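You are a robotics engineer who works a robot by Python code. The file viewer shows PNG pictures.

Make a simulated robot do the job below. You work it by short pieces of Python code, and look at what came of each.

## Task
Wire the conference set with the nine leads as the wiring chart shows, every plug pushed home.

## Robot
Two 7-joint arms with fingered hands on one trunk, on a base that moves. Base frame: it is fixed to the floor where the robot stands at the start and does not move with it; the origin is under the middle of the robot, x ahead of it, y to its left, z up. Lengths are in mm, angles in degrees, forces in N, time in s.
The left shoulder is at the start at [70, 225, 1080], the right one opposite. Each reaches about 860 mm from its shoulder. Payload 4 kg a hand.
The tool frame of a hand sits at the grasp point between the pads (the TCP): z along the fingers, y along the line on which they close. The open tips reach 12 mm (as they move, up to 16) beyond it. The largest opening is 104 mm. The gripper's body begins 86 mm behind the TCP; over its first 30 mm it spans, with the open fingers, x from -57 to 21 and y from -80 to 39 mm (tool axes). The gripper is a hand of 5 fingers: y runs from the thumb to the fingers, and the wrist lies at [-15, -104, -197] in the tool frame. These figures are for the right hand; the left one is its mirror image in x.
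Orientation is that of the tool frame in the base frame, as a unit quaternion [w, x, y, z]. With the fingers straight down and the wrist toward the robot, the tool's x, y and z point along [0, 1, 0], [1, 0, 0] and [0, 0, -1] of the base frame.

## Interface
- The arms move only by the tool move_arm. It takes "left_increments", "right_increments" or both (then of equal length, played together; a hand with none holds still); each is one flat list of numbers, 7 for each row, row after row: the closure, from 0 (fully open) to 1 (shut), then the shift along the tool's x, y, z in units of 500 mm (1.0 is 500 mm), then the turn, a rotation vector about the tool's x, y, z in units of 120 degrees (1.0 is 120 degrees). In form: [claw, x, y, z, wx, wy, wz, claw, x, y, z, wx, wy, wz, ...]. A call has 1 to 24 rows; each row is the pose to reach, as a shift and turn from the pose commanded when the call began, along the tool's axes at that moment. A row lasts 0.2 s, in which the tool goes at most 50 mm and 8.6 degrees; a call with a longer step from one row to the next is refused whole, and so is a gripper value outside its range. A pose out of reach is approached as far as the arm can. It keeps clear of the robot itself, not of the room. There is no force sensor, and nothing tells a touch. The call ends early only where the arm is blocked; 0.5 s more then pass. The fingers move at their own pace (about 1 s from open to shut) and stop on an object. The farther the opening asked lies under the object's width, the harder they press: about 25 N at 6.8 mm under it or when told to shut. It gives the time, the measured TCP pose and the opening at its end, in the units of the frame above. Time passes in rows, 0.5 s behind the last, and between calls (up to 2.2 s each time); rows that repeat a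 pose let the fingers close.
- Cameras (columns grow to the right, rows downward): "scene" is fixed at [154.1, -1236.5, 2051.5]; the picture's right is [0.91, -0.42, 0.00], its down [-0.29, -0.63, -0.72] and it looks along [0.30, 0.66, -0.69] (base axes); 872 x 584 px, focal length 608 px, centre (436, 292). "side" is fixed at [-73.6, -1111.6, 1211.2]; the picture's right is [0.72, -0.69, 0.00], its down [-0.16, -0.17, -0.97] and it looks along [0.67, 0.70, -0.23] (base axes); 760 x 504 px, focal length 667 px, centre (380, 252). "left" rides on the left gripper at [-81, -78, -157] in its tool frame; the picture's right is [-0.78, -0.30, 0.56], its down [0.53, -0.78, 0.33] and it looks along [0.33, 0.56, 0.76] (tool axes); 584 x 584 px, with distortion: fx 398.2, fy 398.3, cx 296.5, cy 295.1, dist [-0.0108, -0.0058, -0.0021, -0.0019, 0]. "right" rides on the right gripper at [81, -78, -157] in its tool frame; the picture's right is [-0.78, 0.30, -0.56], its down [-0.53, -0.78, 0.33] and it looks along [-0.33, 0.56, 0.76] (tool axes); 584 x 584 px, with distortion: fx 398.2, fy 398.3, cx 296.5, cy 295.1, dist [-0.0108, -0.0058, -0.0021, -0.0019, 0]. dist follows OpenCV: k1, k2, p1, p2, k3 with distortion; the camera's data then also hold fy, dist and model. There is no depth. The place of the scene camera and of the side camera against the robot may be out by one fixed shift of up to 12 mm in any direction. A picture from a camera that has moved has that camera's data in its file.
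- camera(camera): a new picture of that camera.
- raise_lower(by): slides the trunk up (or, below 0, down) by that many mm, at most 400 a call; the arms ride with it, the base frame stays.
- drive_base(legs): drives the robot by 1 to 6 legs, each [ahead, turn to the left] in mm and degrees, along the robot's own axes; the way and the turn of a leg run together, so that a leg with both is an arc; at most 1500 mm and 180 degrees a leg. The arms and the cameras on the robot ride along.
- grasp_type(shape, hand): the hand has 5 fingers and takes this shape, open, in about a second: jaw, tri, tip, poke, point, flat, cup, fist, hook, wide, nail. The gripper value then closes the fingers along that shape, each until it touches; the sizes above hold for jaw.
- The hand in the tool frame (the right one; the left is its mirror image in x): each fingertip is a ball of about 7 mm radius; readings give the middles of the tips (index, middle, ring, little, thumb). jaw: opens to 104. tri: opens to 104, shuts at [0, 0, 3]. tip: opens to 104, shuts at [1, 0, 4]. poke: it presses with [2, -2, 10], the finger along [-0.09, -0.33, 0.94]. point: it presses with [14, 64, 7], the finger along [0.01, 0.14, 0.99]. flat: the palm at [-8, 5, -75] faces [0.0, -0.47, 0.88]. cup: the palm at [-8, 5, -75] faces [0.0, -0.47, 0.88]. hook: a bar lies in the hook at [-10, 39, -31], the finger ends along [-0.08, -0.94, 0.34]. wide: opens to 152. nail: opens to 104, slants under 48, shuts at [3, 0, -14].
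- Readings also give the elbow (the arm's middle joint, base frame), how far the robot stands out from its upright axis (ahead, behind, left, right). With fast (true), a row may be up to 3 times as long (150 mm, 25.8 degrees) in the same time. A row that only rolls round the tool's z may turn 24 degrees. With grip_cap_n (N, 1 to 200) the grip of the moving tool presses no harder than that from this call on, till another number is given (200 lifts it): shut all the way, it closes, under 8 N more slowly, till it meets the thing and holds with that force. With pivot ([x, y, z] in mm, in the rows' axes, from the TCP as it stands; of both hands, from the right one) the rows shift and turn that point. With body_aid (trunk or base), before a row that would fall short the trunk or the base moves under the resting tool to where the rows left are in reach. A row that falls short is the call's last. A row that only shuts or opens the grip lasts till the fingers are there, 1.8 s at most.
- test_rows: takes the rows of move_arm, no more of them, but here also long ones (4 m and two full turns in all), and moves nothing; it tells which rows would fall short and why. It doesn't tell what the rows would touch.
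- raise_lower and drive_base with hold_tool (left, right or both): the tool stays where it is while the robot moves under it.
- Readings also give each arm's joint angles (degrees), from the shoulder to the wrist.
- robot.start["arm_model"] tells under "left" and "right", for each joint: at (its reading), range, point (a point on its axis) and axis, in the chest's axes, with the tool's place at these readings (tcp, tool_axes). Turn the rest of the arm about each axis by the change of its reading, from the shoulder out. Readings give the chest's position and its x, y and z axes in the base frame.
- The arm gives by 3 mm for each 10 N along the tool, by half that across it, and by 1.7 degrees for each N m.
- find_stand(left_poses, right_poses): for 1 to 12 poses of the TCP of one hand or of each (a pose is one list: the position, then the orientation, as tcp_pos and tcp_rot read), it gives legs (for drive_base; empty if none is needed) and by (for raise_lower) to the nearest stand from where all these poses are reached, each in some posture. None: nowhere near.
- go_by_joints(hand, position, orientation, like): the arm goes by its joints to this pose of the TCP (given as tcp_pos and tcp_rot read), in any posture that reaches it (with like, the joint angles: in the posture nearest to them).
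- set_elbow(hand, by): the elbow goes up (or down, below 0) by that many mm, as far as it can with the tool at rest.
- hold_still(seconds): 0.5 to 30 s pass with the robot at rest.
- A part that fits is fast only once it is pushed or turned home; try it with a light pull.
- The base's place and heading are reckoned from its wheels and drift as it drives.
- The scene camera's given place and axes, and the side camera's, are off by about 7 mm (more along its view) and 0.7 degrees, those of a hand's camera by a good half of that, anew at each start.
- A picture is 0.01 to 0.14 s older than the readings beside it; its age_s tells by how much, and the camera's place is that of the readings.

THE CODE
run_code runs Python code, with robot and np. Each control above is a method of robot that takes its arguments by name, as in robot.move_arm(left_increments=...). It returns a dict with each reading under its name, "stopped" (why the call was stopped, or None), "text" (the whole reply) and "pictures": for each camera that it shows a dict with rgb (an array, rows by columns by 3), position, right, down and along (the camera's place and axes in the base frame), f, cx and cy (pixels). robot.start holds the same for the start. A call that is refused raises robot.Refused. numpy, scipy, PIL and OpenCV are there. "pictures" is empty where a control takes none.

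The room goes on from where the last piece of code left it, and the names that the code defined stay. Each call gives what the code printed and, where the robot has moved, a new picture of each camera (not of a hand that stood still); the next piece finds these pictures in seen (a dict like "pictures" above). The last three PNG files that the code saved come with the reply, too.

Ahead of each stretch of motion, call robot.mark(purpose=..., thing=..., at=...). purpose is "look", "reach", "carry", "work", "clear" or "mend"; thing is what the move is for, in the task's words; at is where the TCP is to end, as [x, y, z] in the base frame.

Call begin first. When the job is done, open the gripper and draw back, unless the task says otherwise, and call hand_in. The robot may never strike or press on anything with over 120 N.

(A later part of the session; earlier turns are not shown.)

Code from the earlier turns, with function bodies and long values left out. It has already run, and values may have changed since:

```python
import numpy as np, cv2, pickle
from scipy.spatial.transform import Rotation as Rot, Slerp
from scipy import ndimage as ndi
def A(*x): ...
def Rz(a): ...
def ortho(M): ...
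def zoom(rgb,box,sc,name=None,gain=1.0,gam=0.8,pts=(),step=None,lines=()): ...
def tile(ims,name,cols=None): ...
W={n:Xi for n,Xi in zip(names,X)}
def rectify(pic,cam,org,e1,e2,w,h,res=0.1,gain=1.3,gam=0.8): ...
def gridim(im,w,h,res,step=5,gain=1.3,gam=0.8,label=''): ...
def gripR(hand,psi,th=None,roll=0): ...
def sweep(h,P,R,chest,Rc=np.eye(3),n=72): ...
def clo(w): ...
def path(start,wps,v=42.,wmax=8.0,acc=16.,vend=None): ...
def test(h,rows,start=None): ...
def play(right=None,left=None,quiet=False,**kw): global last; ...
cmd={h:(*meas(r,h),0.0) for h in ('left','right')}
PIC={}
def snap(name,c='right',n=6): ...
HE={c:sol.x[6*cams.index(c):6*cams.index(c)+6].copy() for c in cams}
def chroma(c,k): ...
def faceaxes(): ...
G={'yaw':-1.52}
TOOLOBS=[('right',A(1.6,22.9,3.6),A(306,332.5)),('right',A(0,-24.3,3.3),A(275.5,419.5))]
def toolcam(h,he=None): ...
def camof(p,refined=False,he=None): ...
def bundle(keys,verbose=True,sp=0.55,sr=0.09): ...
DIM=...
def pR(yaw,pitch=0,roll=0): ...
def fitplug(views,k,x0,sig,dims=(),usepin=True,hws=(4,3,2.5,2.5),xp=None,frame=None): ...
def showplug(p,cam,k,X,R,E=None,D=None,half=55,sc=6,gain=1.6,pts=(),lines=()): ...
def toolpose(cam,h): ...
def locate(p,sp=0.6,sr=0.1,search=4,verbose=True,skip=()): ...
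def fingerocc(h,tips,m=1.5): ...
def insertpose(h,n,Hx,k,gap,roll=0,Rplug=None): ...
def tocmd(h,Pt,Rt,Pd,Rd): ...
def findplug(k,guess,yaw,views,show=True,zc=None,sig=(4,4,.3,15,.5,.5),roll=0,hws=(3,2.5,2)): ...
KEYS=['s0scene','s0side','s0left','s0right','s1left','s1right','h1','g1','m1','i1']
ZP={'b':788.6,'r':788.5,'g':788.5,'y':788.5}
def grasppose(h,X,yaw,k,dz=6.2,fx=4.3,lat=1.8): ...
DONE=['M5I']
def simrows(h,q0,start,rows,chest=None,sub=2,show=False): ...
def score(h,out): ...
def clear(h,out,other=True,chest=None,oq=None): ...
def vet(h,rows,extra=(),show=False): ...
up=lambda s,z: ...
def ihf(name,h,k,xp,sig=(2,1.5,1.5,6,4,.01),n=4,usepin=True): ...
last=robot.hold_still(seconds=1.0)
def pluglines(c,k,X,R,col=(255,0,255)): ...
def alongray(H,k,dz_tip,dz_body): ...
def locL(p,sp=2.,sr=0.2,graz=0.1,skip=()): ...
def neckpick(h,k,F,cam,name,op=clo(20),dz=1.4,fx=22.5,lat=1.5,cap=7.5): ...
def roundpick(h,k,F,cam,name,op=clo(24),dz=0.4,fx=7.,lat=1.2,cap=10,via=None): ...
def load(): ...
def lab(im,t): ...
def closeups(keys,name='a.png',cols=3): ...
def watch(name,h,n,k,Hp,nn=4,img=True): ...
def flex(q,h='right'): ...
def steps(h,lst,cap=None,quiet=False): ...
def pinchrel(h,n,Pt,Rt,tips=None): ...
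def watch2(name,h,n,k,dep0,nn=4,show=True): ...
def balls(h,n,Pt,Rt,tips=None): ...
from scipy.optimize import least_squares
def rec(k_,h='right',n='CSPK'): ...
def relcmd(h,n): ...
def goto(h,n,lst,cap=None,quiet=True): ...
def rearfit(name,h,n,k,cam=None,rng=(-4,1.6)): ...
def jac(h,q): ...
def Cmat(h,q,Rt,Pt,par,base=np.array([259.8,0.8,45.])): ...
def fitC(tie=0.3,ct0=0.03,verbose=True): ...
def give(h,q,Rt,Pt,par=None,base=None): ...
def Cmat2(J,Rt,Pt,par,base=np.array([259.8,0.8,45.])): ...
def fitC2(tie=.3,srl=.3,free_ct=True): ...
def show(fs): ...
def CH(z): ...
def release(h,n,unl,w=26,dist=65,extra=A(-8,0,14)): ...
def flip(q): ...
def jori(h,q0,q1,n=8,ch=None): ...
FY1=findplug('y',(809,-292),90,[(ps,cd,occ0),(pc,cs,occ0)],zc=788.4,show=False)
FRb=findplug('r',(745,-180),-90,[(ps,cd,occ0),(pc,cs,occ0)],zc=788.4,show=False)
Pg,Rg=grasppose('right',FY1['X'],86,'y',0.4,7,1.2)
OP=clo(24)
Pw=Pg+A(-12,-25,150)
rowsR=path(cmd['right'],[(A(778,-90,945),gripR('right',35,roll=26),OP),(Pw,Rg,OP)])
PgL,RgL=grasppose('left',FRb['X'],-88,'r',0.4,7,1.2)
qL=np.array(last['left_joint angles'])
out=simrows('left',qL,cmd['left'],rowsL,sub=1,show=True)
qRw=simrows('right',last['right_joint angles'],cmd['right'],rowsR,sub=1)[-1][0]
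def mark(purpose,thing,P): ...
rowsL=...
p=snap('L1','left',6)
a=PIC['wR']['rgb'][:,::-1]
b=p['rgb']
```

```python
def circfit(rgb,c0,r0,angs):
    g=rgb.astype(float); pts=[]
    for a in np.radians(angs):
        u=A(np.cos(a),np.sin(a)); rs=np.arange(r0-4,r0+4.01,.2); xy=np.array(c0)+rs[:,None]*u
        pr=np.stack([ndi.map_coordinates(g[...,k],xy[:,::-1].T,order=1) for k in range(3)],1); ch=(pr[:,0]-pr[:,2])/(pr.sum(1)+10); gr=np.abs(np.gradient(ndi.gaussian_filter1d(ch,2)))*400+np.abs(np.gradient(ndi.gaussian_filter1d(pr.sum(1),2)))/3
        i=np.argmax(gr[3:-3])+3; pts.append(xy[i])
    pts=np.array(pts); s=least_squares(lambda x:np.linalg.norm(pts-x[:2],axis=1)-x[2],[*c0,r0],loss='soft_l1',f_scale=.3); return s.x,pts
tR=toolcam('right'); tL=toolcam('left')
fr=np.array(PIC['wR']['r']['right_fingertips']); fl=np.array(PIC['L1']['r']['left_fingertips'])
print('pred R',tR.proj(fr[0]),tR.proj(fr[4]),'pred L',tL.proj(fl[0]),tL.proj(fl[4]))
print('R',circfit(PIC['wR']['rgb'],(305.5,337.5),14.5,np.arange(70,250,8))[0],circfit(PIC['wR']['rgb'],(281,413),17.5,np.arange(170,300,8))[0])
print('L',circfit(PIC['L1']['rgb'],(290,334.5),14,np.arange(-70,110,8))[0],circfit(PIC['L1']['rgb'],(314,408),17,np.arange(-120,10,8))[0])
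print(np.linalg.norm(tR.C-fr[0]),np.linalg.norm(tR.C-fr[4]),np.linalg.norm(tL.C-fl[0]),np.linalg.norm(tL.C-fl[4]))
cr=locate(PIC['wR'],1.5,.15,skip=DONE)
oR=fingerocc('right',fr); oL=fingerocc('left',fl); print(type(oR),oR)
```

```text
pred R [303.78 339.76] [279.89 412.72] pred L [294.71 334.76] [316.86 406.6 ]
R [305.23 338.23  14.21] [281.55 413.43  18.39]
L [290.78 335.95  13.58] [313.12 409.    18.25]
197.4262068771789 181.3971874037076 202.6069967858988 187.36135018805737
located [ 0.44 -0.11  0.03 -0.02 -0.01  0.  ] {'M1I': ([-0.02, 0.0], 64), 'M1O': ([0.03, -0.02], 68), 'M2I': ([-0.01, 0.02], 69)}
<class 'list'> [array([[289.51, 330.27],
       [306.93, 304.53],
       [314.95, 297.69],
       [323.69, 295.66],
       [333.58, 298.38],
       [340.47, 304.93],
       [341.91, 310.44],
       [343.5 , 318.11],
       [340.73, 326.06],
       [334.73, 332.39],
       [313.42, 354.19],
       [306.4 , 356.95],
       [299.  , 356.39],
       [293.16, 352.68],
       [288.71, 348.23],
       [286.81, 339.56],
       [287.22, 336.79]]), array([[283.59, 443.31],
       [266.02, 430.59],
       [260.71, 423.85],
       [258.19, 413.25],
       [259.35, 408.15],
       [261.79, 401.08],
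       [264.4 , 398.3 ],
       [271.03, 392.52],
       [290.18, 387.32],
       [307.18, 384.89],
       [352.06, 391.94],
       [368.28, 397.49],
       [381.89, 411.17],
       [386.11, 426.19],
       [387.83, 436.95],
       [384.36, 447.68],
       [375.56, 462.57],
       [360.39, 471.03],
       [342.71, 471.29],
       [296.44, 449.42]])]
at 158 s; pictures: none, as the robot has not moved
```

```python
def backp(cam,uv,P):
    s=least_squares(lambda x:np.r_[cam.proj(x)-uv,(x-P)*0.01],P); return s.x
Ri=backp(tR,A(305.23,338.23),fr[0]); Rt_=backp(tR,A(281.55,413.43),fr[4]); print(Ri,Rt_)
TOOLOBS+= [('left',Ri*A(-1,1,1),A(290.78,335.95)),('left',Rt_*A(-1,1,1),A(313.12,409.0))]
HE0={k:v.copy() for k,v in HE.items()}; W0={k:v.copy() for k,v in W.items()}; G0=dict(G)
KEYS+=['L1','wR','z10']
bundle(KEYS,sp=1,sr=.12)
print({k:np.round(HE[k]-HE0[k],2) for k in HE}); print({k:np.round(W[k]-W0[k],2).tolist() for k in W}); print(G['yaw'],G0['yaw'])
tL=toolcam('left'); print(tL.proj(Ri*A(-1,1,1)),tL.proj(Rt_*A(-1,1,1)))
```

```text
[-0.27 19.53  3.5 ] [ -0.7  -19.85   2.55]
scene [-5.89  4.84 12.86  0.05  0.29  0.13] +- [5.41 4.83 2.64 0.15 0.18 0.14]
side [ 0.55  5.76  1.27  0.02  0.21 -0.18] +- [2.08 2.86 1.34 0.11 0.08 0.12]
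left [ 0.79 -0.36  1.75 -0.07 -0.1  -0.1 ] +- [0.58 0.67 1.11 0.12 0.1  0.09]
right [-1.79 -0.03  7.65  0.06  0.07 -0.15] +- [0.45 0.54 1.09 0.08 0.06 0.07]
{'yaw': np.float64(-1.6236109480840843), 'boff': array([ 0.14, -0.08,  0.  ]), 'x0': np.float64(875.0260405055529), 'zl': np.float64(855.0638818907146), 'zu': np.float64(917.5648088582295)}
s0scene rms 0.52 
s0side rms 0.33 
s0left rms 0.41 [-0.04 -0.16 -0.12  0.06 -0.03  0.02]
s0right rms 0.29 [ 0.08  0.14  0.04  0.02  0.   -0.01]
s1left rms 0.23 [-0.33  0.8   0.31  0.04  0.03  0.  ]
s1right rms 0.32 [-0.39 -0.33  0.46 -0.01  0.02 -0.03]
h1 rms 0.17 [ 0.22  0.07  0.37 -0.07  0.02 -0.02]
g1 rms 0.11 [-0.72  1.23  0.14  0.12 -0.02  0.02]
m1 rms 0.14 [ 0.49 -0.3  -0.82 -0.04  0.03  0.02]
i1 rms 0.11 [-0.52 -0.6   0.27 -0.   -0.   -0.01]
hRa rms 0.12 [ 0.5  -0.48  0.22 -0.03  0.02  0.04]
eCSPK rms 0.06 [ 0.37  0.45  0.46 -0.03 -0.   -0.01]
L1 rms 0.15 [-0.09 -0.44 -0.21 -0.08  0.    0.02]
wR rms 0.07 [ 0.32 -0.21  0.1  -0.01 -0.01  0.01]
z10 rms 0.27 [ 0.13  0.08 -1.52 -0.05  0.04 -0.01]
pri rms 0.68 
pose rms 0.40 
plane rms 0.13 
even rms 0.28 
tool rms 1.04 [-1.28 -1.    0.31  2.39 -0.16 -0.14  0.24 -0.37]
{'SPK': (884.4, 331.6, 855.1), 'CSPK': (880.0, 176.9, 855.1), 'SUPC': (879.9, 172.9, 917.6), 'CP': (878.0, 107.0, 855.1), 'SUPR': (878.1, 107.1, 917.6), 'CREC': (876.1, 36.9, 855.0), 'RECP': (876.1, 36.9, 917.5), 'CMIC': (874.0, -32.9, 855.1), 'RECI': (874.2, -29.1, 917.6), 'M1I': (870.8, -149.9, 855.1), 'M1O': (869.1, -205.9, 855.1), 'M2I': (866.7, -289.8, 855.0), 'M2O': (865.2, -345.8, 855.0), 'M3I': (862.9, -429.7, 855.0), 'M3O': (861.2, -485.7, 855.1), 'M4I': (858.9, -569.7, 855.1), 'M4O': (857.3, -625.7, 855.1), 'M5I': (854.9, -709.7, 855.1), 'M5O': (853.3, -765.7, 855.1)}
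{'scene': array([-0.09,  0.2 ,  0.1 ,  0.  ,  0.01, -0.  ]), 'side': array([ 0.04,  0.46,  0.13,  0.01,  0.01, -0.01]), 'left': array([ 0.12, -0.47,  0.55,  0.03,  0.05, -0.03]), 'right': array([-0.05,  0.03,  0.35,  0.04,  0.03,  0.01])}
{'SPK': [0.35, -0.02, -0.12], 'SUPC': [0.33, -0.04, -0.12], 'SUPR': [0.34, -0.09, -0.13], 'RECP': [0.37, 0.05, -0.2], 'RECI': [0.34, -0.01, -0.16], 'CSPK': [0.31, -0.08, -0.13], 'CP': [0.32, -0.13, -0.15], 'CREC': [0.28, -0.16, -0.09], 'CMIC': [0.3, -0.1, -0.12], 'M1I': [0.3, -0.09, -0.13], 'M1O': [0.29, -0.11, -0.12], 'M2I': [0.26, -0.09, -0.13], 'M2O': [0.29, -0.1, -0.15], 'M3I': [0.27, -0.09, -0.15], 'M3O': [0.26, -0.09, -0.14], 'M4I': [0.26, -0.1, -0.13], 'M4O': [0.25, -0.09, -0.13], 'M5I': [0.27, -0.11, -0.12], 'M5O': [0.22, -0.09, -0.16], 'rec_tfr': [0.35, -0.0, -0.16], 'rec_tbr': [0.3, -0.04, -0.1], 'con_bfr': [0.32, -0.09, -0.14], 'm1_tfl': [0.3, -0.08, -0.14], 'm1_tfr': [0.27, -0.1, -0.11], 'm1_tbl': [0.32, -0.08, -0.11], 'm1_tbr': [0.26, -0.12, -0.06], 'm5_tfr': [0.24, -0.09, -0.14], 'm5_tbr': [0.23, -0.11, -0.1], 'm5_tfl': [0.25, -0.09, -0.14], 'm3_tfl': [0.26, -0.09, -0.14], 'm3_tfr': [0.24, -0.1, -0.13], 'spk_tfr': [0.3, -0.06, -0.13], 'spk_tfl': [0.31, -0.06, -0.13], 'B1a': [0.37, -0.06, -0.21], 'B1b': [0.3, -0.1, -0.13], 'B2a': [0.35, -0.04, -0.22], 'B2b': [0.3, -0.07, -0.2], 'B3a': [0.36, -0.0, -0.24], 'B3b': [0.3, -0.04, -0.24], 'B4a': [0.34, 0.03, -0.28], 'B4b': [0.3, -0.02, -0.28], 'B5a': [0.3, -0.06, -0.22], 'B5b': [0.27, -0.07, -0.23], 'Ga': [0.37, -0.04, -0.2], 'Gb': [0.32, -0.06, -0.21], 'Ra': [0.31, -0.08, -0.17], 'Rb': [0.29, -0.08, -0.18], 'Y1a': [0.31, -0.09, -0.16], 'Y1b': [0.27, -0.09, -0.16], 'Y2a': [0.31, -0.05, -0.27], 'Y2b': [0.26, -0.05, -0.27]}
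-1.6236109480840843 -1.6178064541186983
[290.54 335.75] [313.48 408.45]
at 158 s; pictures: none, as the robot has not moved
```

```python
cs=camof(PIC['s0scene']); cd=camof(PIC['s0side']); d_=faceaxes()[0]; Rs_=Rz(G['yaw'])
cr=locate(PIC['wR'],1.5,.15,skip=DONE); cl=locate(PIC['L1'],1.5,.15,skip=DONE)
views=[(PIC['wR'],cr,oR),(PIC['L1'],cl,oL)]
FRb=findplug('r',FRb['X'],-88,views,zc=788.3,show=False)
FRb2=fitplug(views,'r',FRb['x'],(4,4,2,15,2,.01),usepin=True); print(FRb2['x'],FRb2['sd'])
im=gridim(rectify(PIC['wR'],cr,A(735,-160,786),A(0,-1,0),A(1,0,0),140,90,.125),140,90,.125,10,1.8)
FY1=findplug('y',FY1['X'],86,views[::-1],zc=788.3,show=False)
FG=findplug('g',(692,-96),-90,views[1:],zc=788.3,show=False)
tile(FRb['ims']+FY1['ims']+FG['ims'],'a.png',3); im.save('b.png')
```

```text
located [ 0.32 -0.21  0.1  -0.01 -0.01  0.01] {'M1I': ([-0.01, -0.0], 64), 'M1O': ([0.01, -0.01], 68), 'M2I': ([-0.01, 0.02], 69)}
located [-0.1  -0.46 -0.21 -0.08 -0.    0.02] {'RECI': ([-0.01, -0.02], 72), 'M1I': ([-0.13, 0.02], 50), 'M1O': ([0.04, 0.0], 70), 'M2I': ([0.01, -0.0], 71), 'M2O': ([-0.01, 0.0], 68), 'M3I': ([-0.06, 0.05], 59)}
plug [ 735.21 -157.02  788.33  -87.26   -0.      0.  ] sd [0.07 0.29 0.27 0.51 0.5  0.5 ] mad 0.03
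[ 735.2  -158.1   788.82  -87.24   -0.93    0.  ] [0.08 0.31 0.56 0.25 1.29 0.01]
plug [ 812.23 -295.05  788.29   87.54    0.02    0.  ] sd [0.15 0.31 0.26 0.9  0.5  0.5 ] mad 0.13
plug [692.09 -95.5  788.33 -91.72   0.01   0.  ] sd [0.07 0.13 0.3  0.44 0.5  0.5 ] mad 0.08
at 158 s; pictures: a.png, b.png
```

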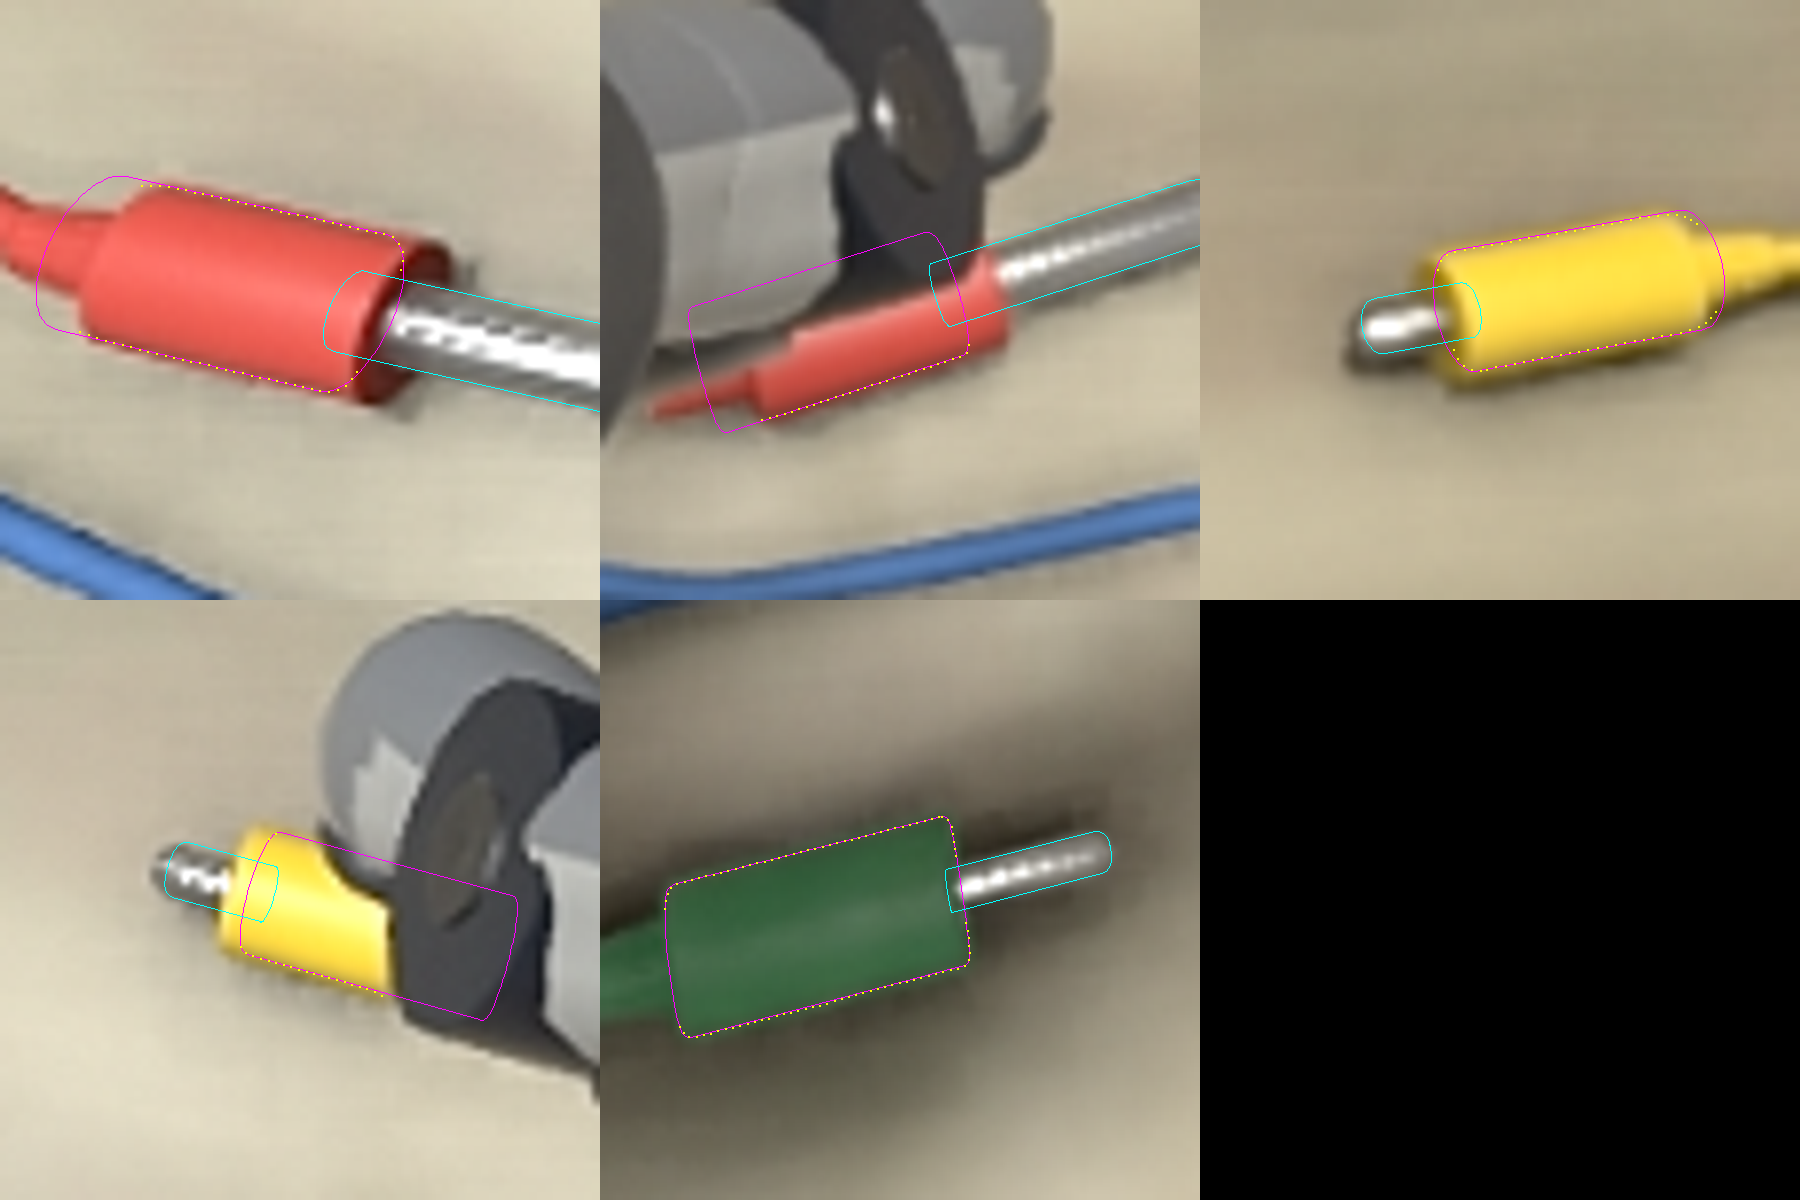

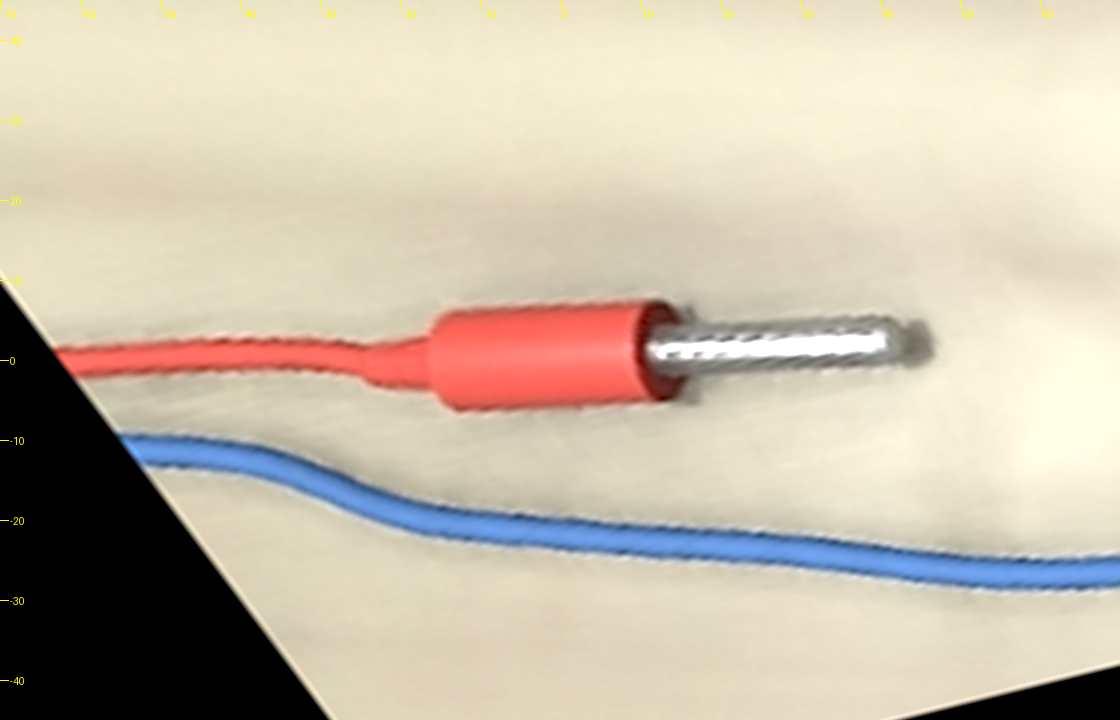

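```python
def alongscan(views,k,x,rng=7):
    D=DIM[k]; R=pR(*x[3:6]); ss=np.arange(-rng,rng+.01,.25); sc=np.zeros(len(ss))
    for p,cam,occ in views:
        ch=chroma(p['rgb'],k); m=np.zeros(ch.shape,np.uint8)
        for o in occ: cv2.fillPoly(m,[np.round(o).astype(np.int32)],1)
        for i,s in enumerate(ss):
            poly=np.array(pluglines(cam,k,x[:3]+R[:,0]*s,R)[0][0]); mm=np.zeros(ch.shape,np.uint8); cv2.fillPoly(mm,[np.round(poly*8).astype(np.int32)],1,shift=3)
            if i==0: ref=None
            v=ch[(mm>0)&(m==0)]
            if ref is None:
                c=cam.proj(x[:3]).astype(int); ref=0.5*np.percentile(ch[c[1]-10:c[1]+10,c[0]-10:c[0]+10],85)+0.5*np.median(ch[c[1]-40:c[1]+40,c[0]-40:c[0]+40])
            sc[i]+=np.clip((v-ref)/abs(ref),-1,.6).sum()
    return ss[np.argmax(sc)]
def findp(k,guess,yaw,views,zc=None,name='a.png',sig=(4,4,.3,15,.5,.5)):
    F=findplug(k,guess,yaw,views,show=False,zc=zc or ZP[k],sig=sig); s=alongscan(views,k,F['x']); x=F['x'].copy(); x[:3]+=F['R'][:,0]*s
    F=fitplug(views,k,x,sig,usepin=False,hws=(2,1.6,1.6)); print('  along',s,'->',F['x'],'mad %.2f'%F['mad'])
    F['ims']=[showplug(v[0],v[1],k,F['X'],F['R'],E,half=(h:=int(max(18,32*v[1].f/np.linalg.norm(F['X']-v[1].C)))),sc=250/h) for v,E in zip(views,F['Es'])]
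    if name: tile(F['ims'],name)
    return F
print(ZP); ZP['r']=ZP['g']=ZP['y']=788.3; ZP['b']=788.5
FRb=findp('r',(735.3,-161),-87.3,views,name=None); FY1=findp('y',FY1['X'],87,views[::-1],name=None); tile(FRb['ims']+FY1['ims'],'a.png',4)
Pt,Rt=toolpose(cl,'left'); PgL,RgL=grasppose('left',FRb['X'],FRb['x'][3],'r',0.4,7,1.6); Pc,Rc,_=tocmd('left',Pt,Rt,PgL+A(0,0,28),RgL)
rows=path(cmd['left'],[(Pc,Rc,clo(19))],v=32,acc=14); print(test('left',rows+[(Pc-A(0,0,28),Rc,0)]))
play(left=rows)
p=snap('L2','left',5); cl=locate(p,1.5,.15,skip=DONE); Pt,Rt=toolpose(cl,'left'); print(Pt-PgL,last['left_fingertips'])
FRb_=findp('r',FRb['X'],FRb['x'][3],[(p,cl,fingerocc('left',last['left_fingertips']))],name='b.png')
```

```text
{'b': 788.6, 'r': 788.4, 'g': 788.4, 'y': 788.4}
plug [ 735.21 -157.07  788.33  -87.26   -0.      0.  ] sd [0.07 0.3  0.27 0.51 0.5  0.5 ] mad 0.03
  along 0.75 -> [ 735.22 -157.58  788.34  -87.15   -0.01    0.  ] mad 0.02
plug [ 812.24 -294.93  788.3    87.54    0.02    0.  ] sd [0.15 0.31 0.26 0.88 0.5  0.5 ] mad 0.13
  along 1.25 -> [ 812.26 -293.09  788.29   87.64    0.02    0.01] mad 0.07
every row is in reach
l t159.4 [ 738.1 -150.7  816. ] err [-0.32  0.07 -1.04] [ 0.1  -0.05  0.06] w 19.9 q [ 41.  12. -77.  98.   6. -58. 102.] el [543. 275. 947.] cz 1192.9
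located [-0.2  -0.31 -0.79 -0.07  0.02 -0.03] {'CMIC': ([-0.19, -0.14], 59), 'M1I': ([0.07, 0.02], 67), 'M1O': ([0.03, 0.02], 67), 'M2I': ([-0.11, -0.0], 65), 'M2O': ([0.04, -0.02], 67)}
[-0.41 -0.61 27.35] [[0.5, 16.5, 4.1], [8.8, -3.5, -47.5], [25.0, -7.2, -55.0], [36.0, -8.0, -61.1], [0.8, -16.8, 3.4]]
plug [ 735.31 -161.14  788.3   -86.85   -0.01    0.  ] sd [0.2  0.12 0.3  1.08 0.5  0.5 ] mad 0.03
  along 0.0 -> [ 735.33 -161.15  788.3   -87.06   -0.02    0.  ] mad 0.02
at 159 s; pictures: scene, left, side, a.png, b.png
```

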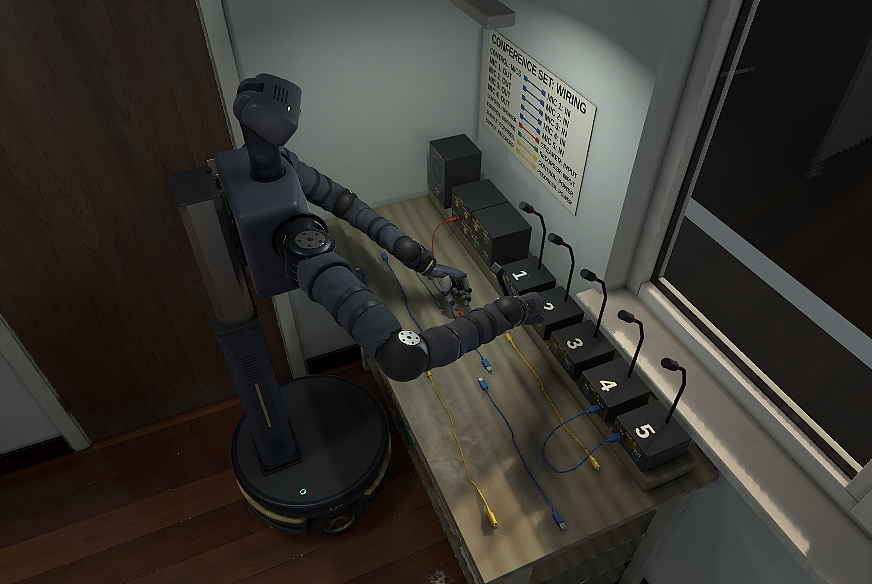

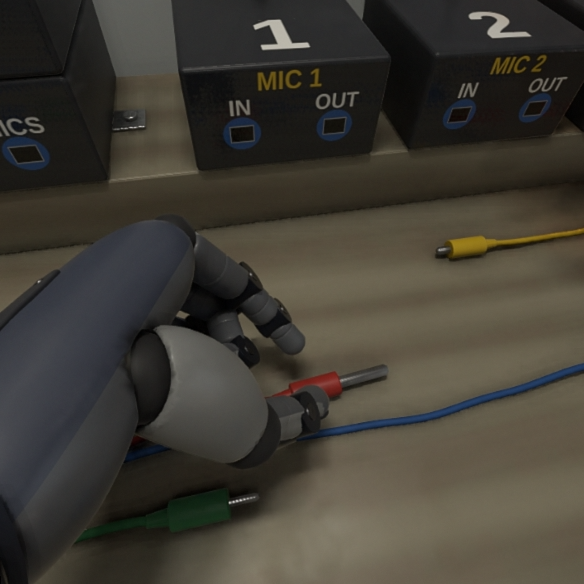

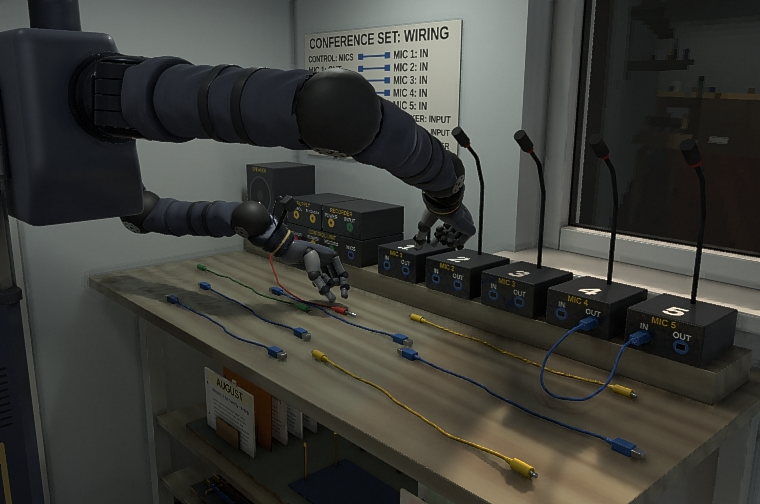

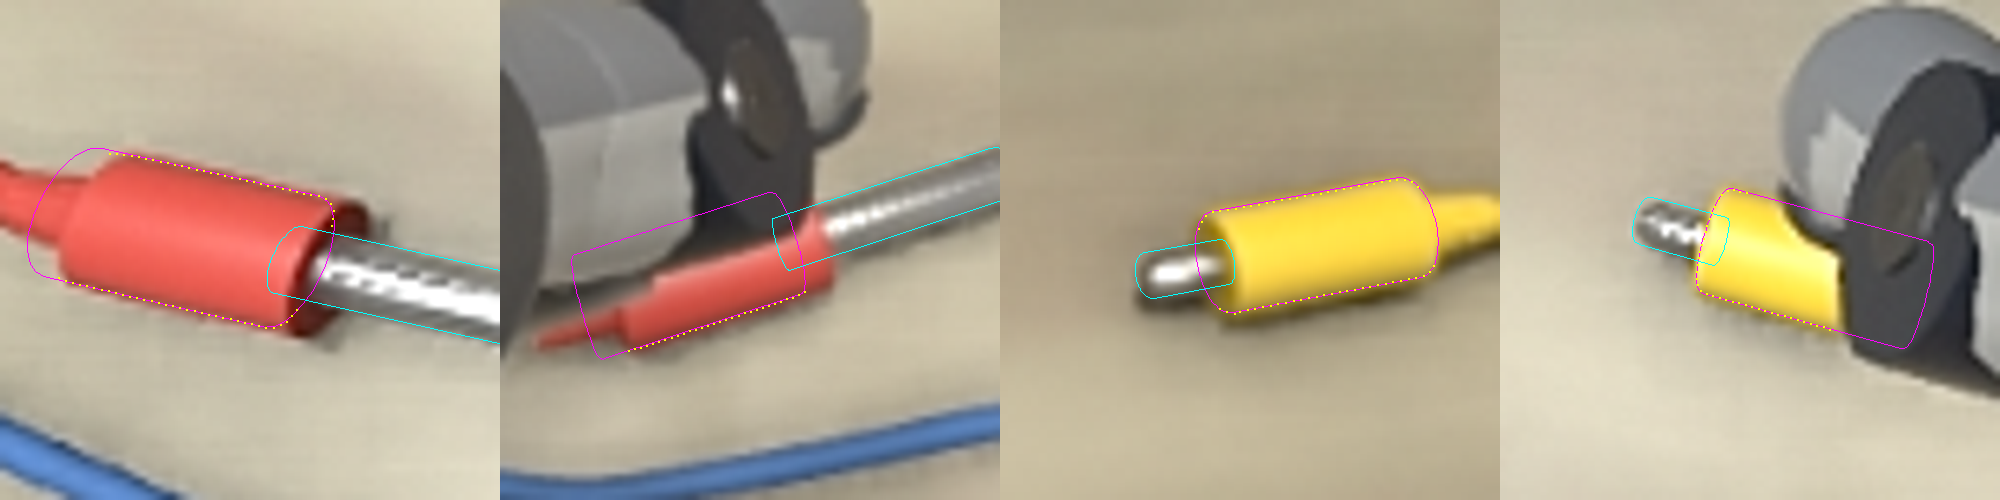

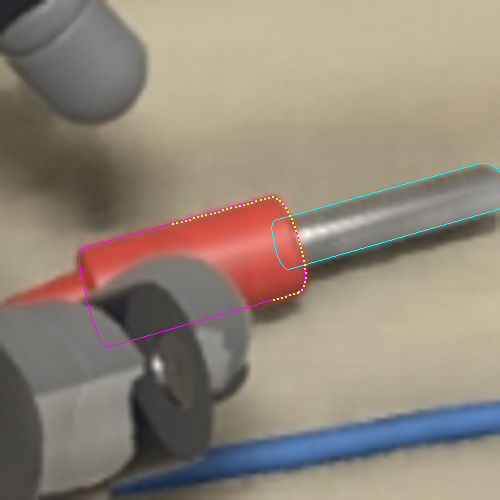

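```python
H=roundpick('left','r',FRb_,cl,'L3',op=clo(19),lat=1.6)
print(load())
```

```text
l t161.4 [ 736.8 -152.2  791.9] err [-2.13  1.53  2.21] [-0.15 -0.25  0.01] w 4.7 q [ 39.  12. -77.  94.   3. -55. 103.] el [534. 270. 941.] cz 1194.0
[-0.2, 10.8, 4.9] [-1.8, -14.3, 3.7]
located [ 0.38  1.03  0.36  0.06 -0.01  0.02] {'M1I': ([0.04, 0.03], 72), 'M1O': ([-0.01, -0.01], 69), 'M2I': ([-0.08, 0.01], 66), 'M2O': ([0.07, -0.02], 67)}
true-target [0.39 0.97 3.43]
in hand [ 7.76 -1.77 -3.23 -2.46 -0.19  0.  ] sd [0.12 0.16 0.29 0.3  0.44 0.01] mad 0.07 171 tip [49.92 -3.58 -3.36]
[-1.15 -2.29 -1.15]
at 161 s; pictures: scene, left, side, a.png
```

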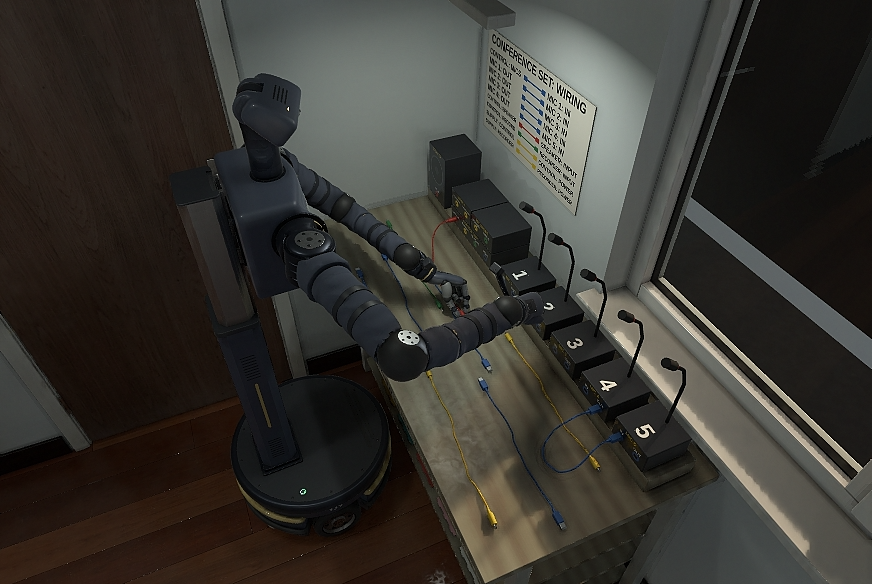

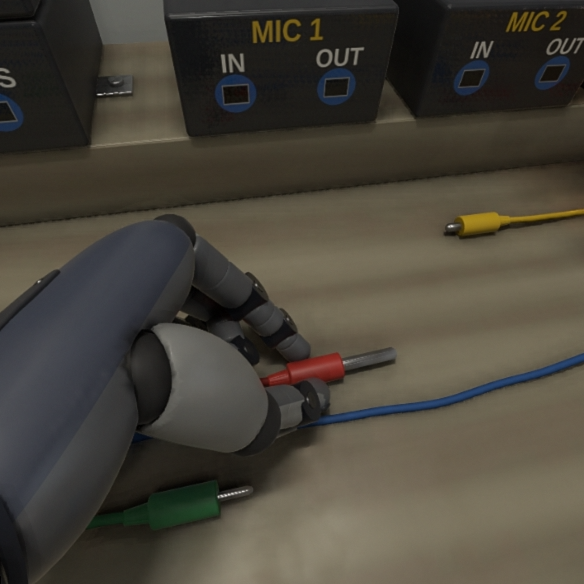

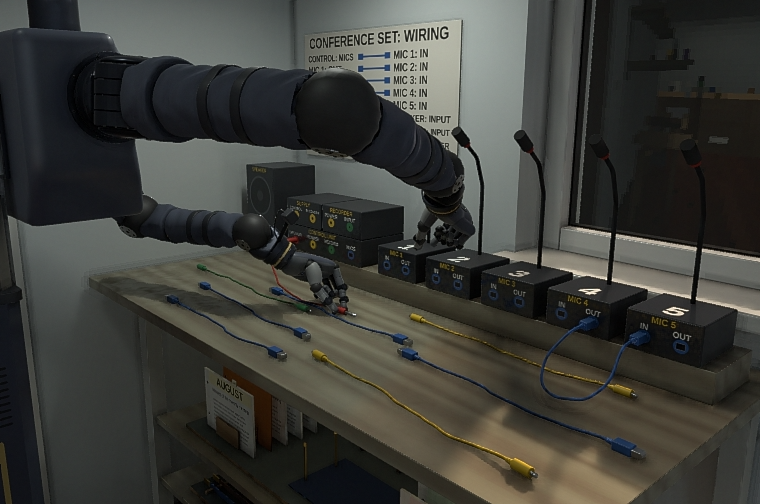

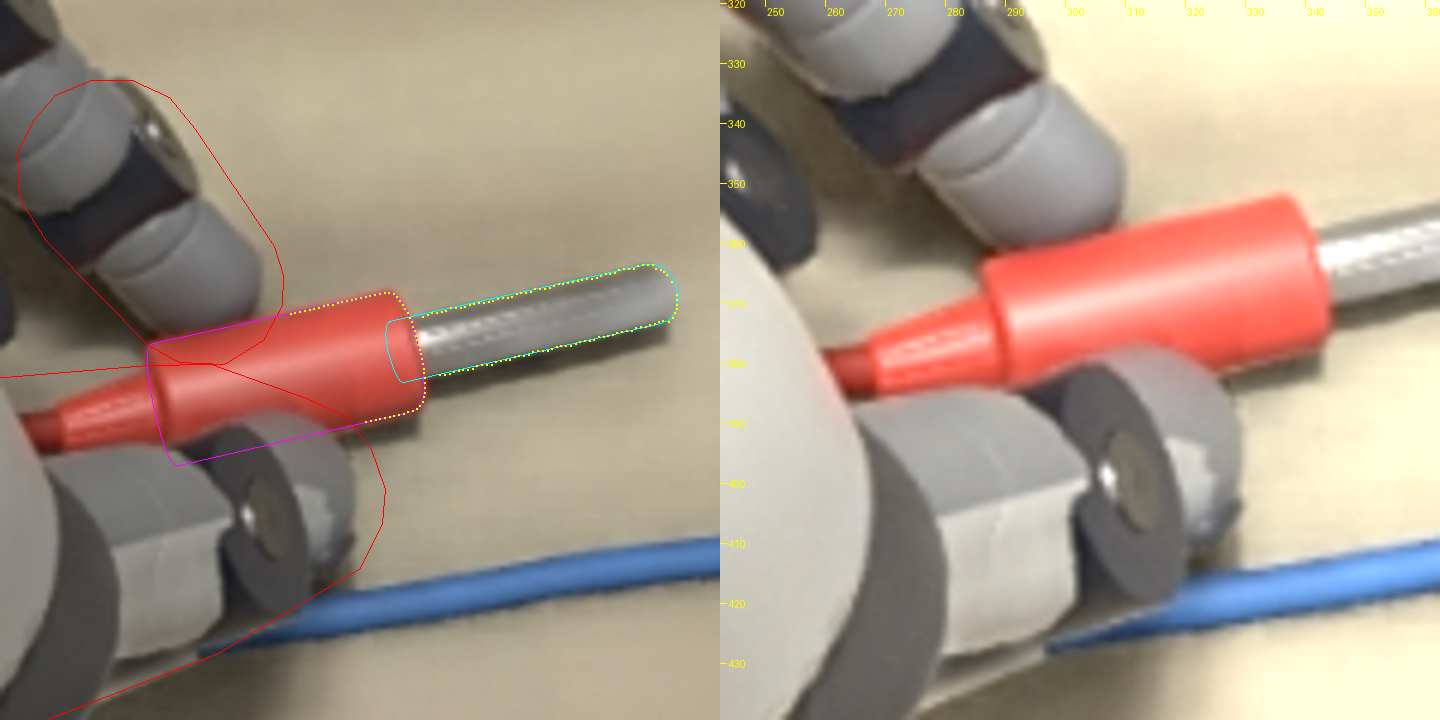

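```python
mark('carry','red lead, second plug',W['SPK']-d_*60)
s=cmd['left']; play(left=[up(s,z) for z in (1.5,3,4.5,7,12,20,32,45)],grip_cap_n=9)
H=ihf('L4','left','r',[7.5,-2.5,-3.4,-2,0,0],sig=(2,1.5,.7,6,4,.01)); tile([H['im'],zoom(PIC['L4']['rgb'],(243,320,403,440),5,None,2.4,step=10)],'a.png')
```

```text
l t163.4 [ 738.9 -151.9  833.9] err [-0.03  1.83 -0.79] [ 0.21 -0.09 -0.04] w 10.3 q [ 42.  12. -76. 100.   7. -61. 102.] el [549. 275. 949.] cz 1193.0
t 163.4 w 10.3 [-1.4, 10.8, 3.6] [-0.9, -12.8, 3.4]
in hand [ 7.06 -1.68 -3.54 -4.1  -0.08  0.  ] sd [0.22 0.3  0.65 0.43 0.84 0.01] mad 0.09 174 tip [49.15 -4.69 -3.6 ]
at 163 s; pictures: scene, left, side, a.png
```

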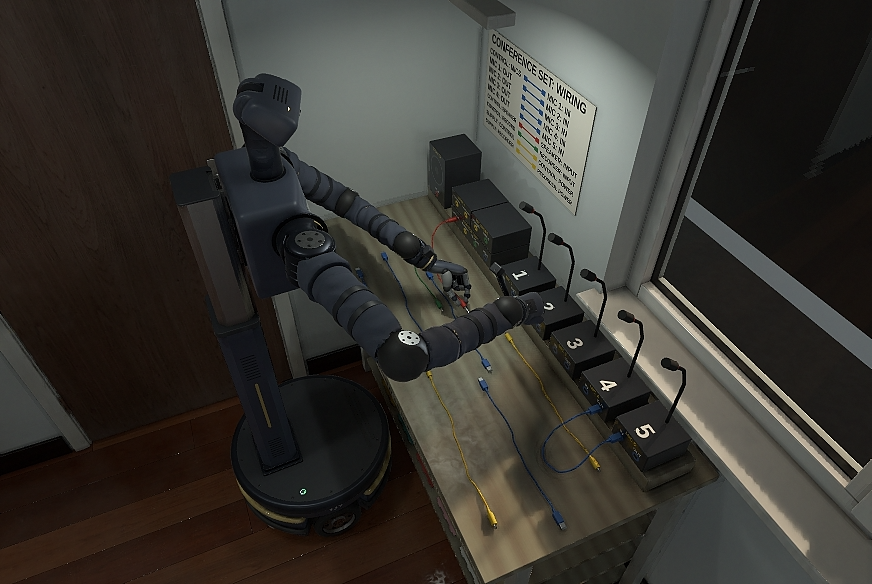

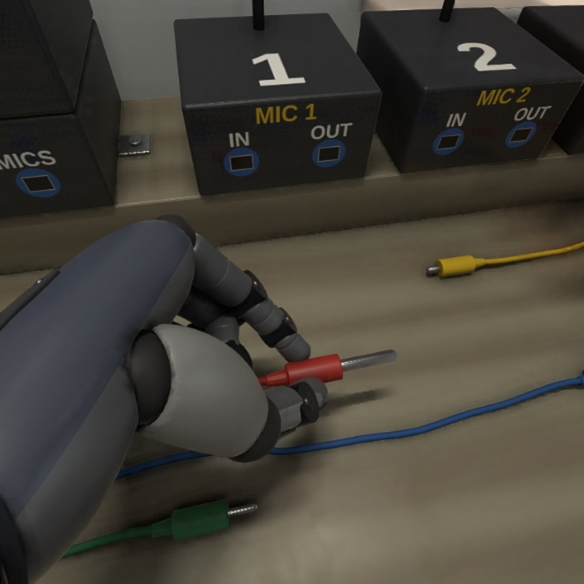

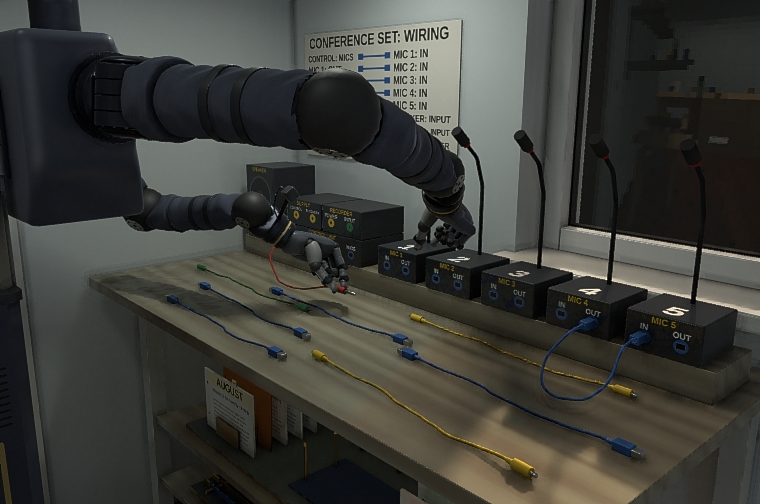

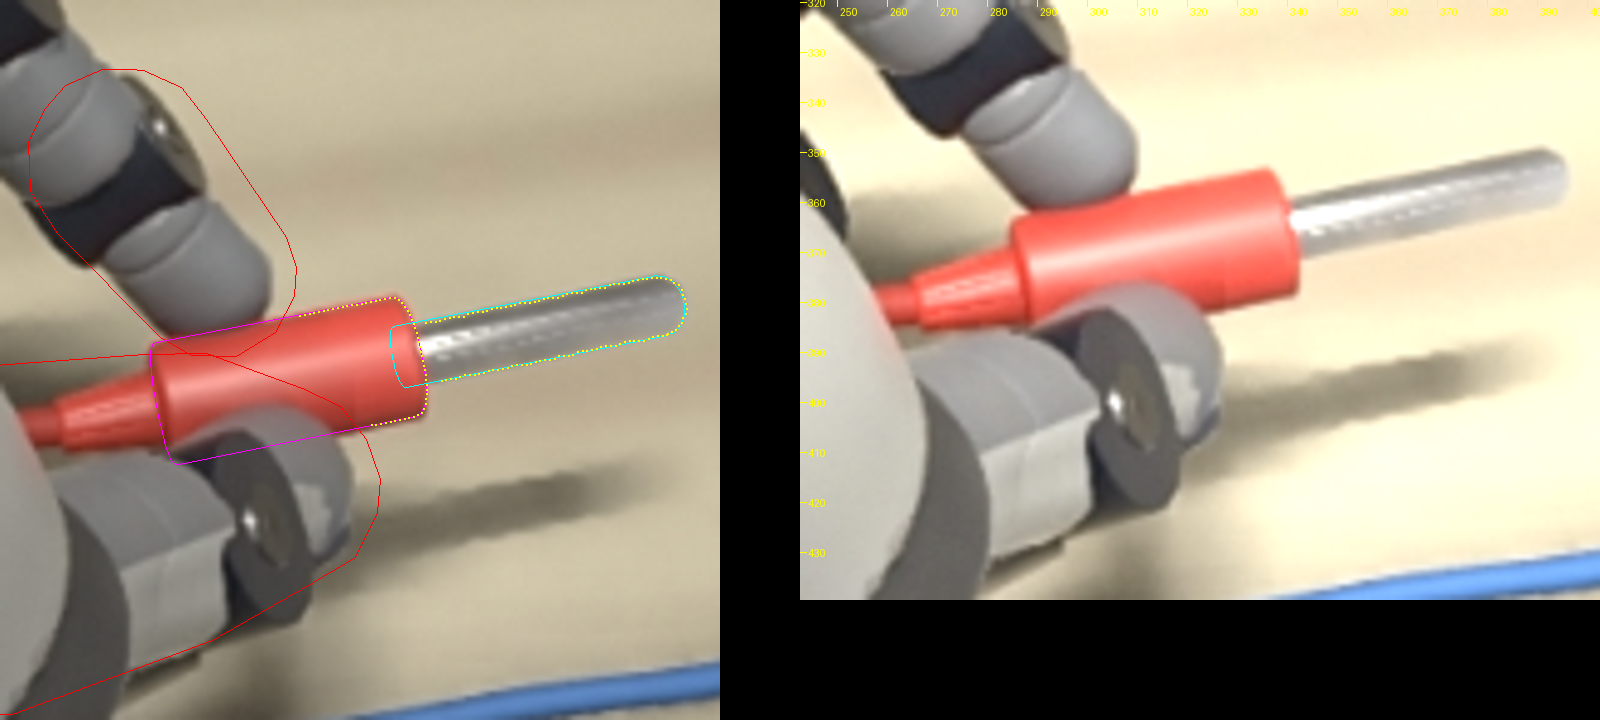

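```python
Hx=H['x'].copy(); qL=np.array(last['left_joint angles'])
def carryrows(h,wps,v=40,acc=12,c=1.0): return path(cmd[h],[(np.array(P,float),R,c) for P,R in wps],v=v,acc=acc)
Pd,Rd=insertpose('left','SPK',Hx,'r',22,0); print(Pd)
wps=[((735,-70,895),gripR('left',-70)),((740,120,940),gripR('left',-25)),((765,280,915),gripR('left',0)),(Pd,Rd)]
rows=carryrows('left',wps)
out=simrows('left',qL,cmd['left'],rows,sub=1,show=True); print(score('left',out),clear('left',out,True))
ch=np.array(last['chest position'])
Pe,Re=insertpose('left','SPK',Hx,'r',-29,0)
for s in sorted([s for s in sweep('left',Pe,Re,ch,n=36) if s[1][1]<90 and s[1][5]<0 and -30<s[0]<65],key=lambda s:s[0]): print(round(s[0]),np.round(s[1]),np.round(s[2]),round(s[3]),clear('left',[(s[1],0,None)],False))
```

```text
[813.1  334.82 858.66]
   [ 739. -149.  839.] [ 42.  12. -75. 101.   7. -62. 102.] 0.0 [549. 276. 954.]
   [ 738. -135.  852.] [ 42.  14. -74. 104.   6. -66. 104.] 0.0 [547. 284. 954.]
   [ 736. -111.  871.] [ 41.  16. -72. 110.   5. -73. 106.] 0.0 [543. 296. 954.]
   [735. -78. 892.] [ 40.  18. -70. 116.   3. -81. 110.] 0.0 [538. 310. 953.]
   [735. -42. 905.] [ 39.  20. -68. 121.   0. -89. 113.] 0.0 [532. 321. 952.]
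   [736. -11. 916.] [ 38.  21. -67. 124.  -2. -96. 117.] 0.0 [527. 327. 950.]
   [736.  20. 926.] [  37.   22.  -65.  127.   -5. -103.  120.] 0.0 [523. 331. 949.]
   [737.  51. 933.] [  37.   23.  -63.  128.   -6. -110.  123.] 0.0 [520. 335. 948.]
   [739.  85. 938.] [  23.   15.  -48.  130.  -21. -111.  109.] 0.0 [466. 296. 902.]
   [740. 124. 940.] [  22.   17.  -45.  130.  -23. -115.  111.] 0.0 [461. 306. 902.]
   [743. 163. 938.] [  18.   15.  -38.  130.  -28. -114.  108.] 0.0 [440. 298. 891.]
   [748. 203. 933.] [  16.   15.  -33.  129.  -30. -114.  108.] 0.0 [431. 302. 889.]
   [755. 241. 926.] [  15.   17.  -28.  127.  -29. -114.  110.] 0.0 [426. 314. 890.]
   [764. 278. 916.] [  14.   19.  -23.  124.  -27. -111.  112.] 0.0 [420. 327. 893.]
   [782. 307. 896.] [  13.   21.  -20.  119.  -25. -105.  114.] 0.0 [415. 337. 895.]
   [798. 323. 876.] [  13.   22.  -19.  114.  -24. -101.  116.] 0.0 [415. 340. 896.]
   [809. 332. 864.] [ 13.  22. -18. 110. -23. -98. 117.] 0.0 [416. 341. 897.]
   [813. 335. 859.] [ 13.  22. -18. 109. -23. -96. 117.] 0.0 [417. 342. 897.]
(np.float64(0.03231712334575836), np.float64(0.23231524428038597), np.float64(18.68398776328189), np.float64(14.62054257247327), np.float64(888.9950820983235)) {'handle': (28, 16, 24)}
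-20 [ 20. -15.  14.  98. -49. -71.  88.] [454. 146. 898.] 8 {'plinth': (21, 0, 1), 'speaker': (9, 0, 1)}
-10 [ 18.  -7.   7.  98. -44. -77.  93.] [450. 185. 889.] 16 {'plinth': (21, 0, 1), 'speaker': (9, 0, 1)}
0 [ 18.  -0.  -0.  98. -39. -82.  99.] [448. 224. 886.] 23 {'plinth': (21, 0, 1), 'speaker': (9, 0, 1)}
10 [ 19.   7.  -7.  98. -33. -87. 105.] [450. 264. 889.] 28 {'plinth': (21, 0, 1), 'speaker': (9, 0, 1)}
20 [ 20.  14. -14.  98. -27. -91. 112.] [454. 302. 898.] 24 {'plinth': (21, 0, 1), 'speaker': (9, 0, 1)}
30 [ 22.  21. -22.  98. -21. -94. 119.] [462. 338. 913.] 21 {'plinth': (21, 0, 1), 'speaker': (9, 0, 1)}
40 [ 26.  28. -30.  98. -14. -96. 127.] [471. 371. 934.] 19 {'plinth': (21, 0, 1), 'speaker': (9, 0, 1), 'wall': (21, 0, 25), 'handle': (43, 0, 23)}
50 [ 31.  34. -39.  98.  -7. -97. 134.] [483. 399. 960.] 18 {'plinth': (21, 0, 1), 'speaker': (9, 0, 1), 'wall': (-8, 0, 25), 'handle': (35, 0, 23)}
60 [ 37.  39. -50.  98.   1. -98. 142.] [497. 422. 989.] 17 {'plinth': (21, 0, 1), 'speaker': (9, 0, 1), 'wall': (-31, 0, 25), 'handle': (31, 0, 23)}
at 163 s; pictures: none, as the robot has not moved
```

```python
wps=[((762,-75,882),gripR('left',-72)),((785,90,908),gripR('left',-42)),((792,215,906),gripR('left',-18))]
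rows=carryrows('left',wps,v=38)
out=simrows('left',qL,cmd['left'],rows,sub=1,show=True); print(score('left',out),clear('left',out,True)); tt=test('left',rows); print(tt)
if 'every' in tt and score('left',out)[1]>2:
    play(left=rows,grip_cap_n=8.5)
    H=ihf('L5','left','r',Hx,sig=(2,1.5,.7,6,4,.01)); H['im'].save('a.png')
```

```text
[ 741. -148.  839.] [ 42.  12. -75. 100.   8. -62. 102.] 0.0 [550. 276. 954.]
   [ 746. -133.  851.] [ 42.  14. -74. 103.   7. -65. 103.] 0.0 [549. 284. 955.]
   [ 754. -107.  868.] [ 42.  16. -72. 107.   6. -70. 106.] 0.0 [547. 297. 958.]
   [762. -73. 883.] [ 41.  19. -69. 111.   5. -76. 109.] 0.0 [543. 313. 959.]
   [769. -36. 892.] [ 40.  22. -67. 115.   3. -81. 112.] 0.0 [536. 330. 960.]
   [775.   2. 900.] [ 39.  25. -65. 118.   2. -86. 115.] 0.0 [529. 345. 961.]
   [780.  40. 905.] [ 38.  27. -62. 120.   1. -90. 118.] 0.0 [521. 361. 962.]
   [784.  79. 908.] [ 37.  30. -60. 122.  -0. -94. 121.] 0.0 [512. 375. 964.]
   [787. 117. 908.] [ 36.  33. -58. 123.  -1. -97. 124.] 0.0 [502. 389. 966.]
   [790. 156. 908.] [  34.   35.  -55.  123.   -2. -100.  127.] 0.0 [494. 401. 968.]
   [791. 188. 907.] [  33.   37.  -53.  123.   -2. -103.  130.] 0.0 [487. 409. 970.]
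   [792. 208. 906.] [  32.   38.  -52.  123.   -2. -104.  131.] 0.0 [483. 414. 971.]
   [792. 215. 906.] [  32.   38.  -51.  122.   -2. -105.  132.] 0.0 [481. 416. 972.]
(np.float64(0.006578272696517394), np.float64(10.115211759979545), np.float64(10.115211759979545), np.float64(5.762180255907225), np.float64(954.1643869883369)) {'wall': (-24, 12, 25), 'handle': (27, 12, 23)}
every row is in reach
!! stopped in row 13 (left hand): the arm was blocked; the commanded pose is now the measured one ['stopped in row 13 (left hand): the arm was blocked; the commanded pose is now the measured one']
l t167.1 [789.  192.8 908.1] err [ -3.  -22.2   2.1] [-0.46  0.02 -2.25] w 9.0 q [  32.   36.  -51.  123.   -2. -105.  131.] el [484. 409. 967.] cz 1192.8
t 167.1 w 9.0 [-1.4, 10.8, 3.6] [-2.1, -12.5, 2.9]
in hand [ 7.88 -1.4  -3.34  1.63  5.39  0.  ] sd [0.22 0.3  0.64 0.43 0.88 0.01] mad 0.06 165 tip [49.87 -0.21  0.62]
at 167 s; pictures: scene, right, left, side, a.png
```

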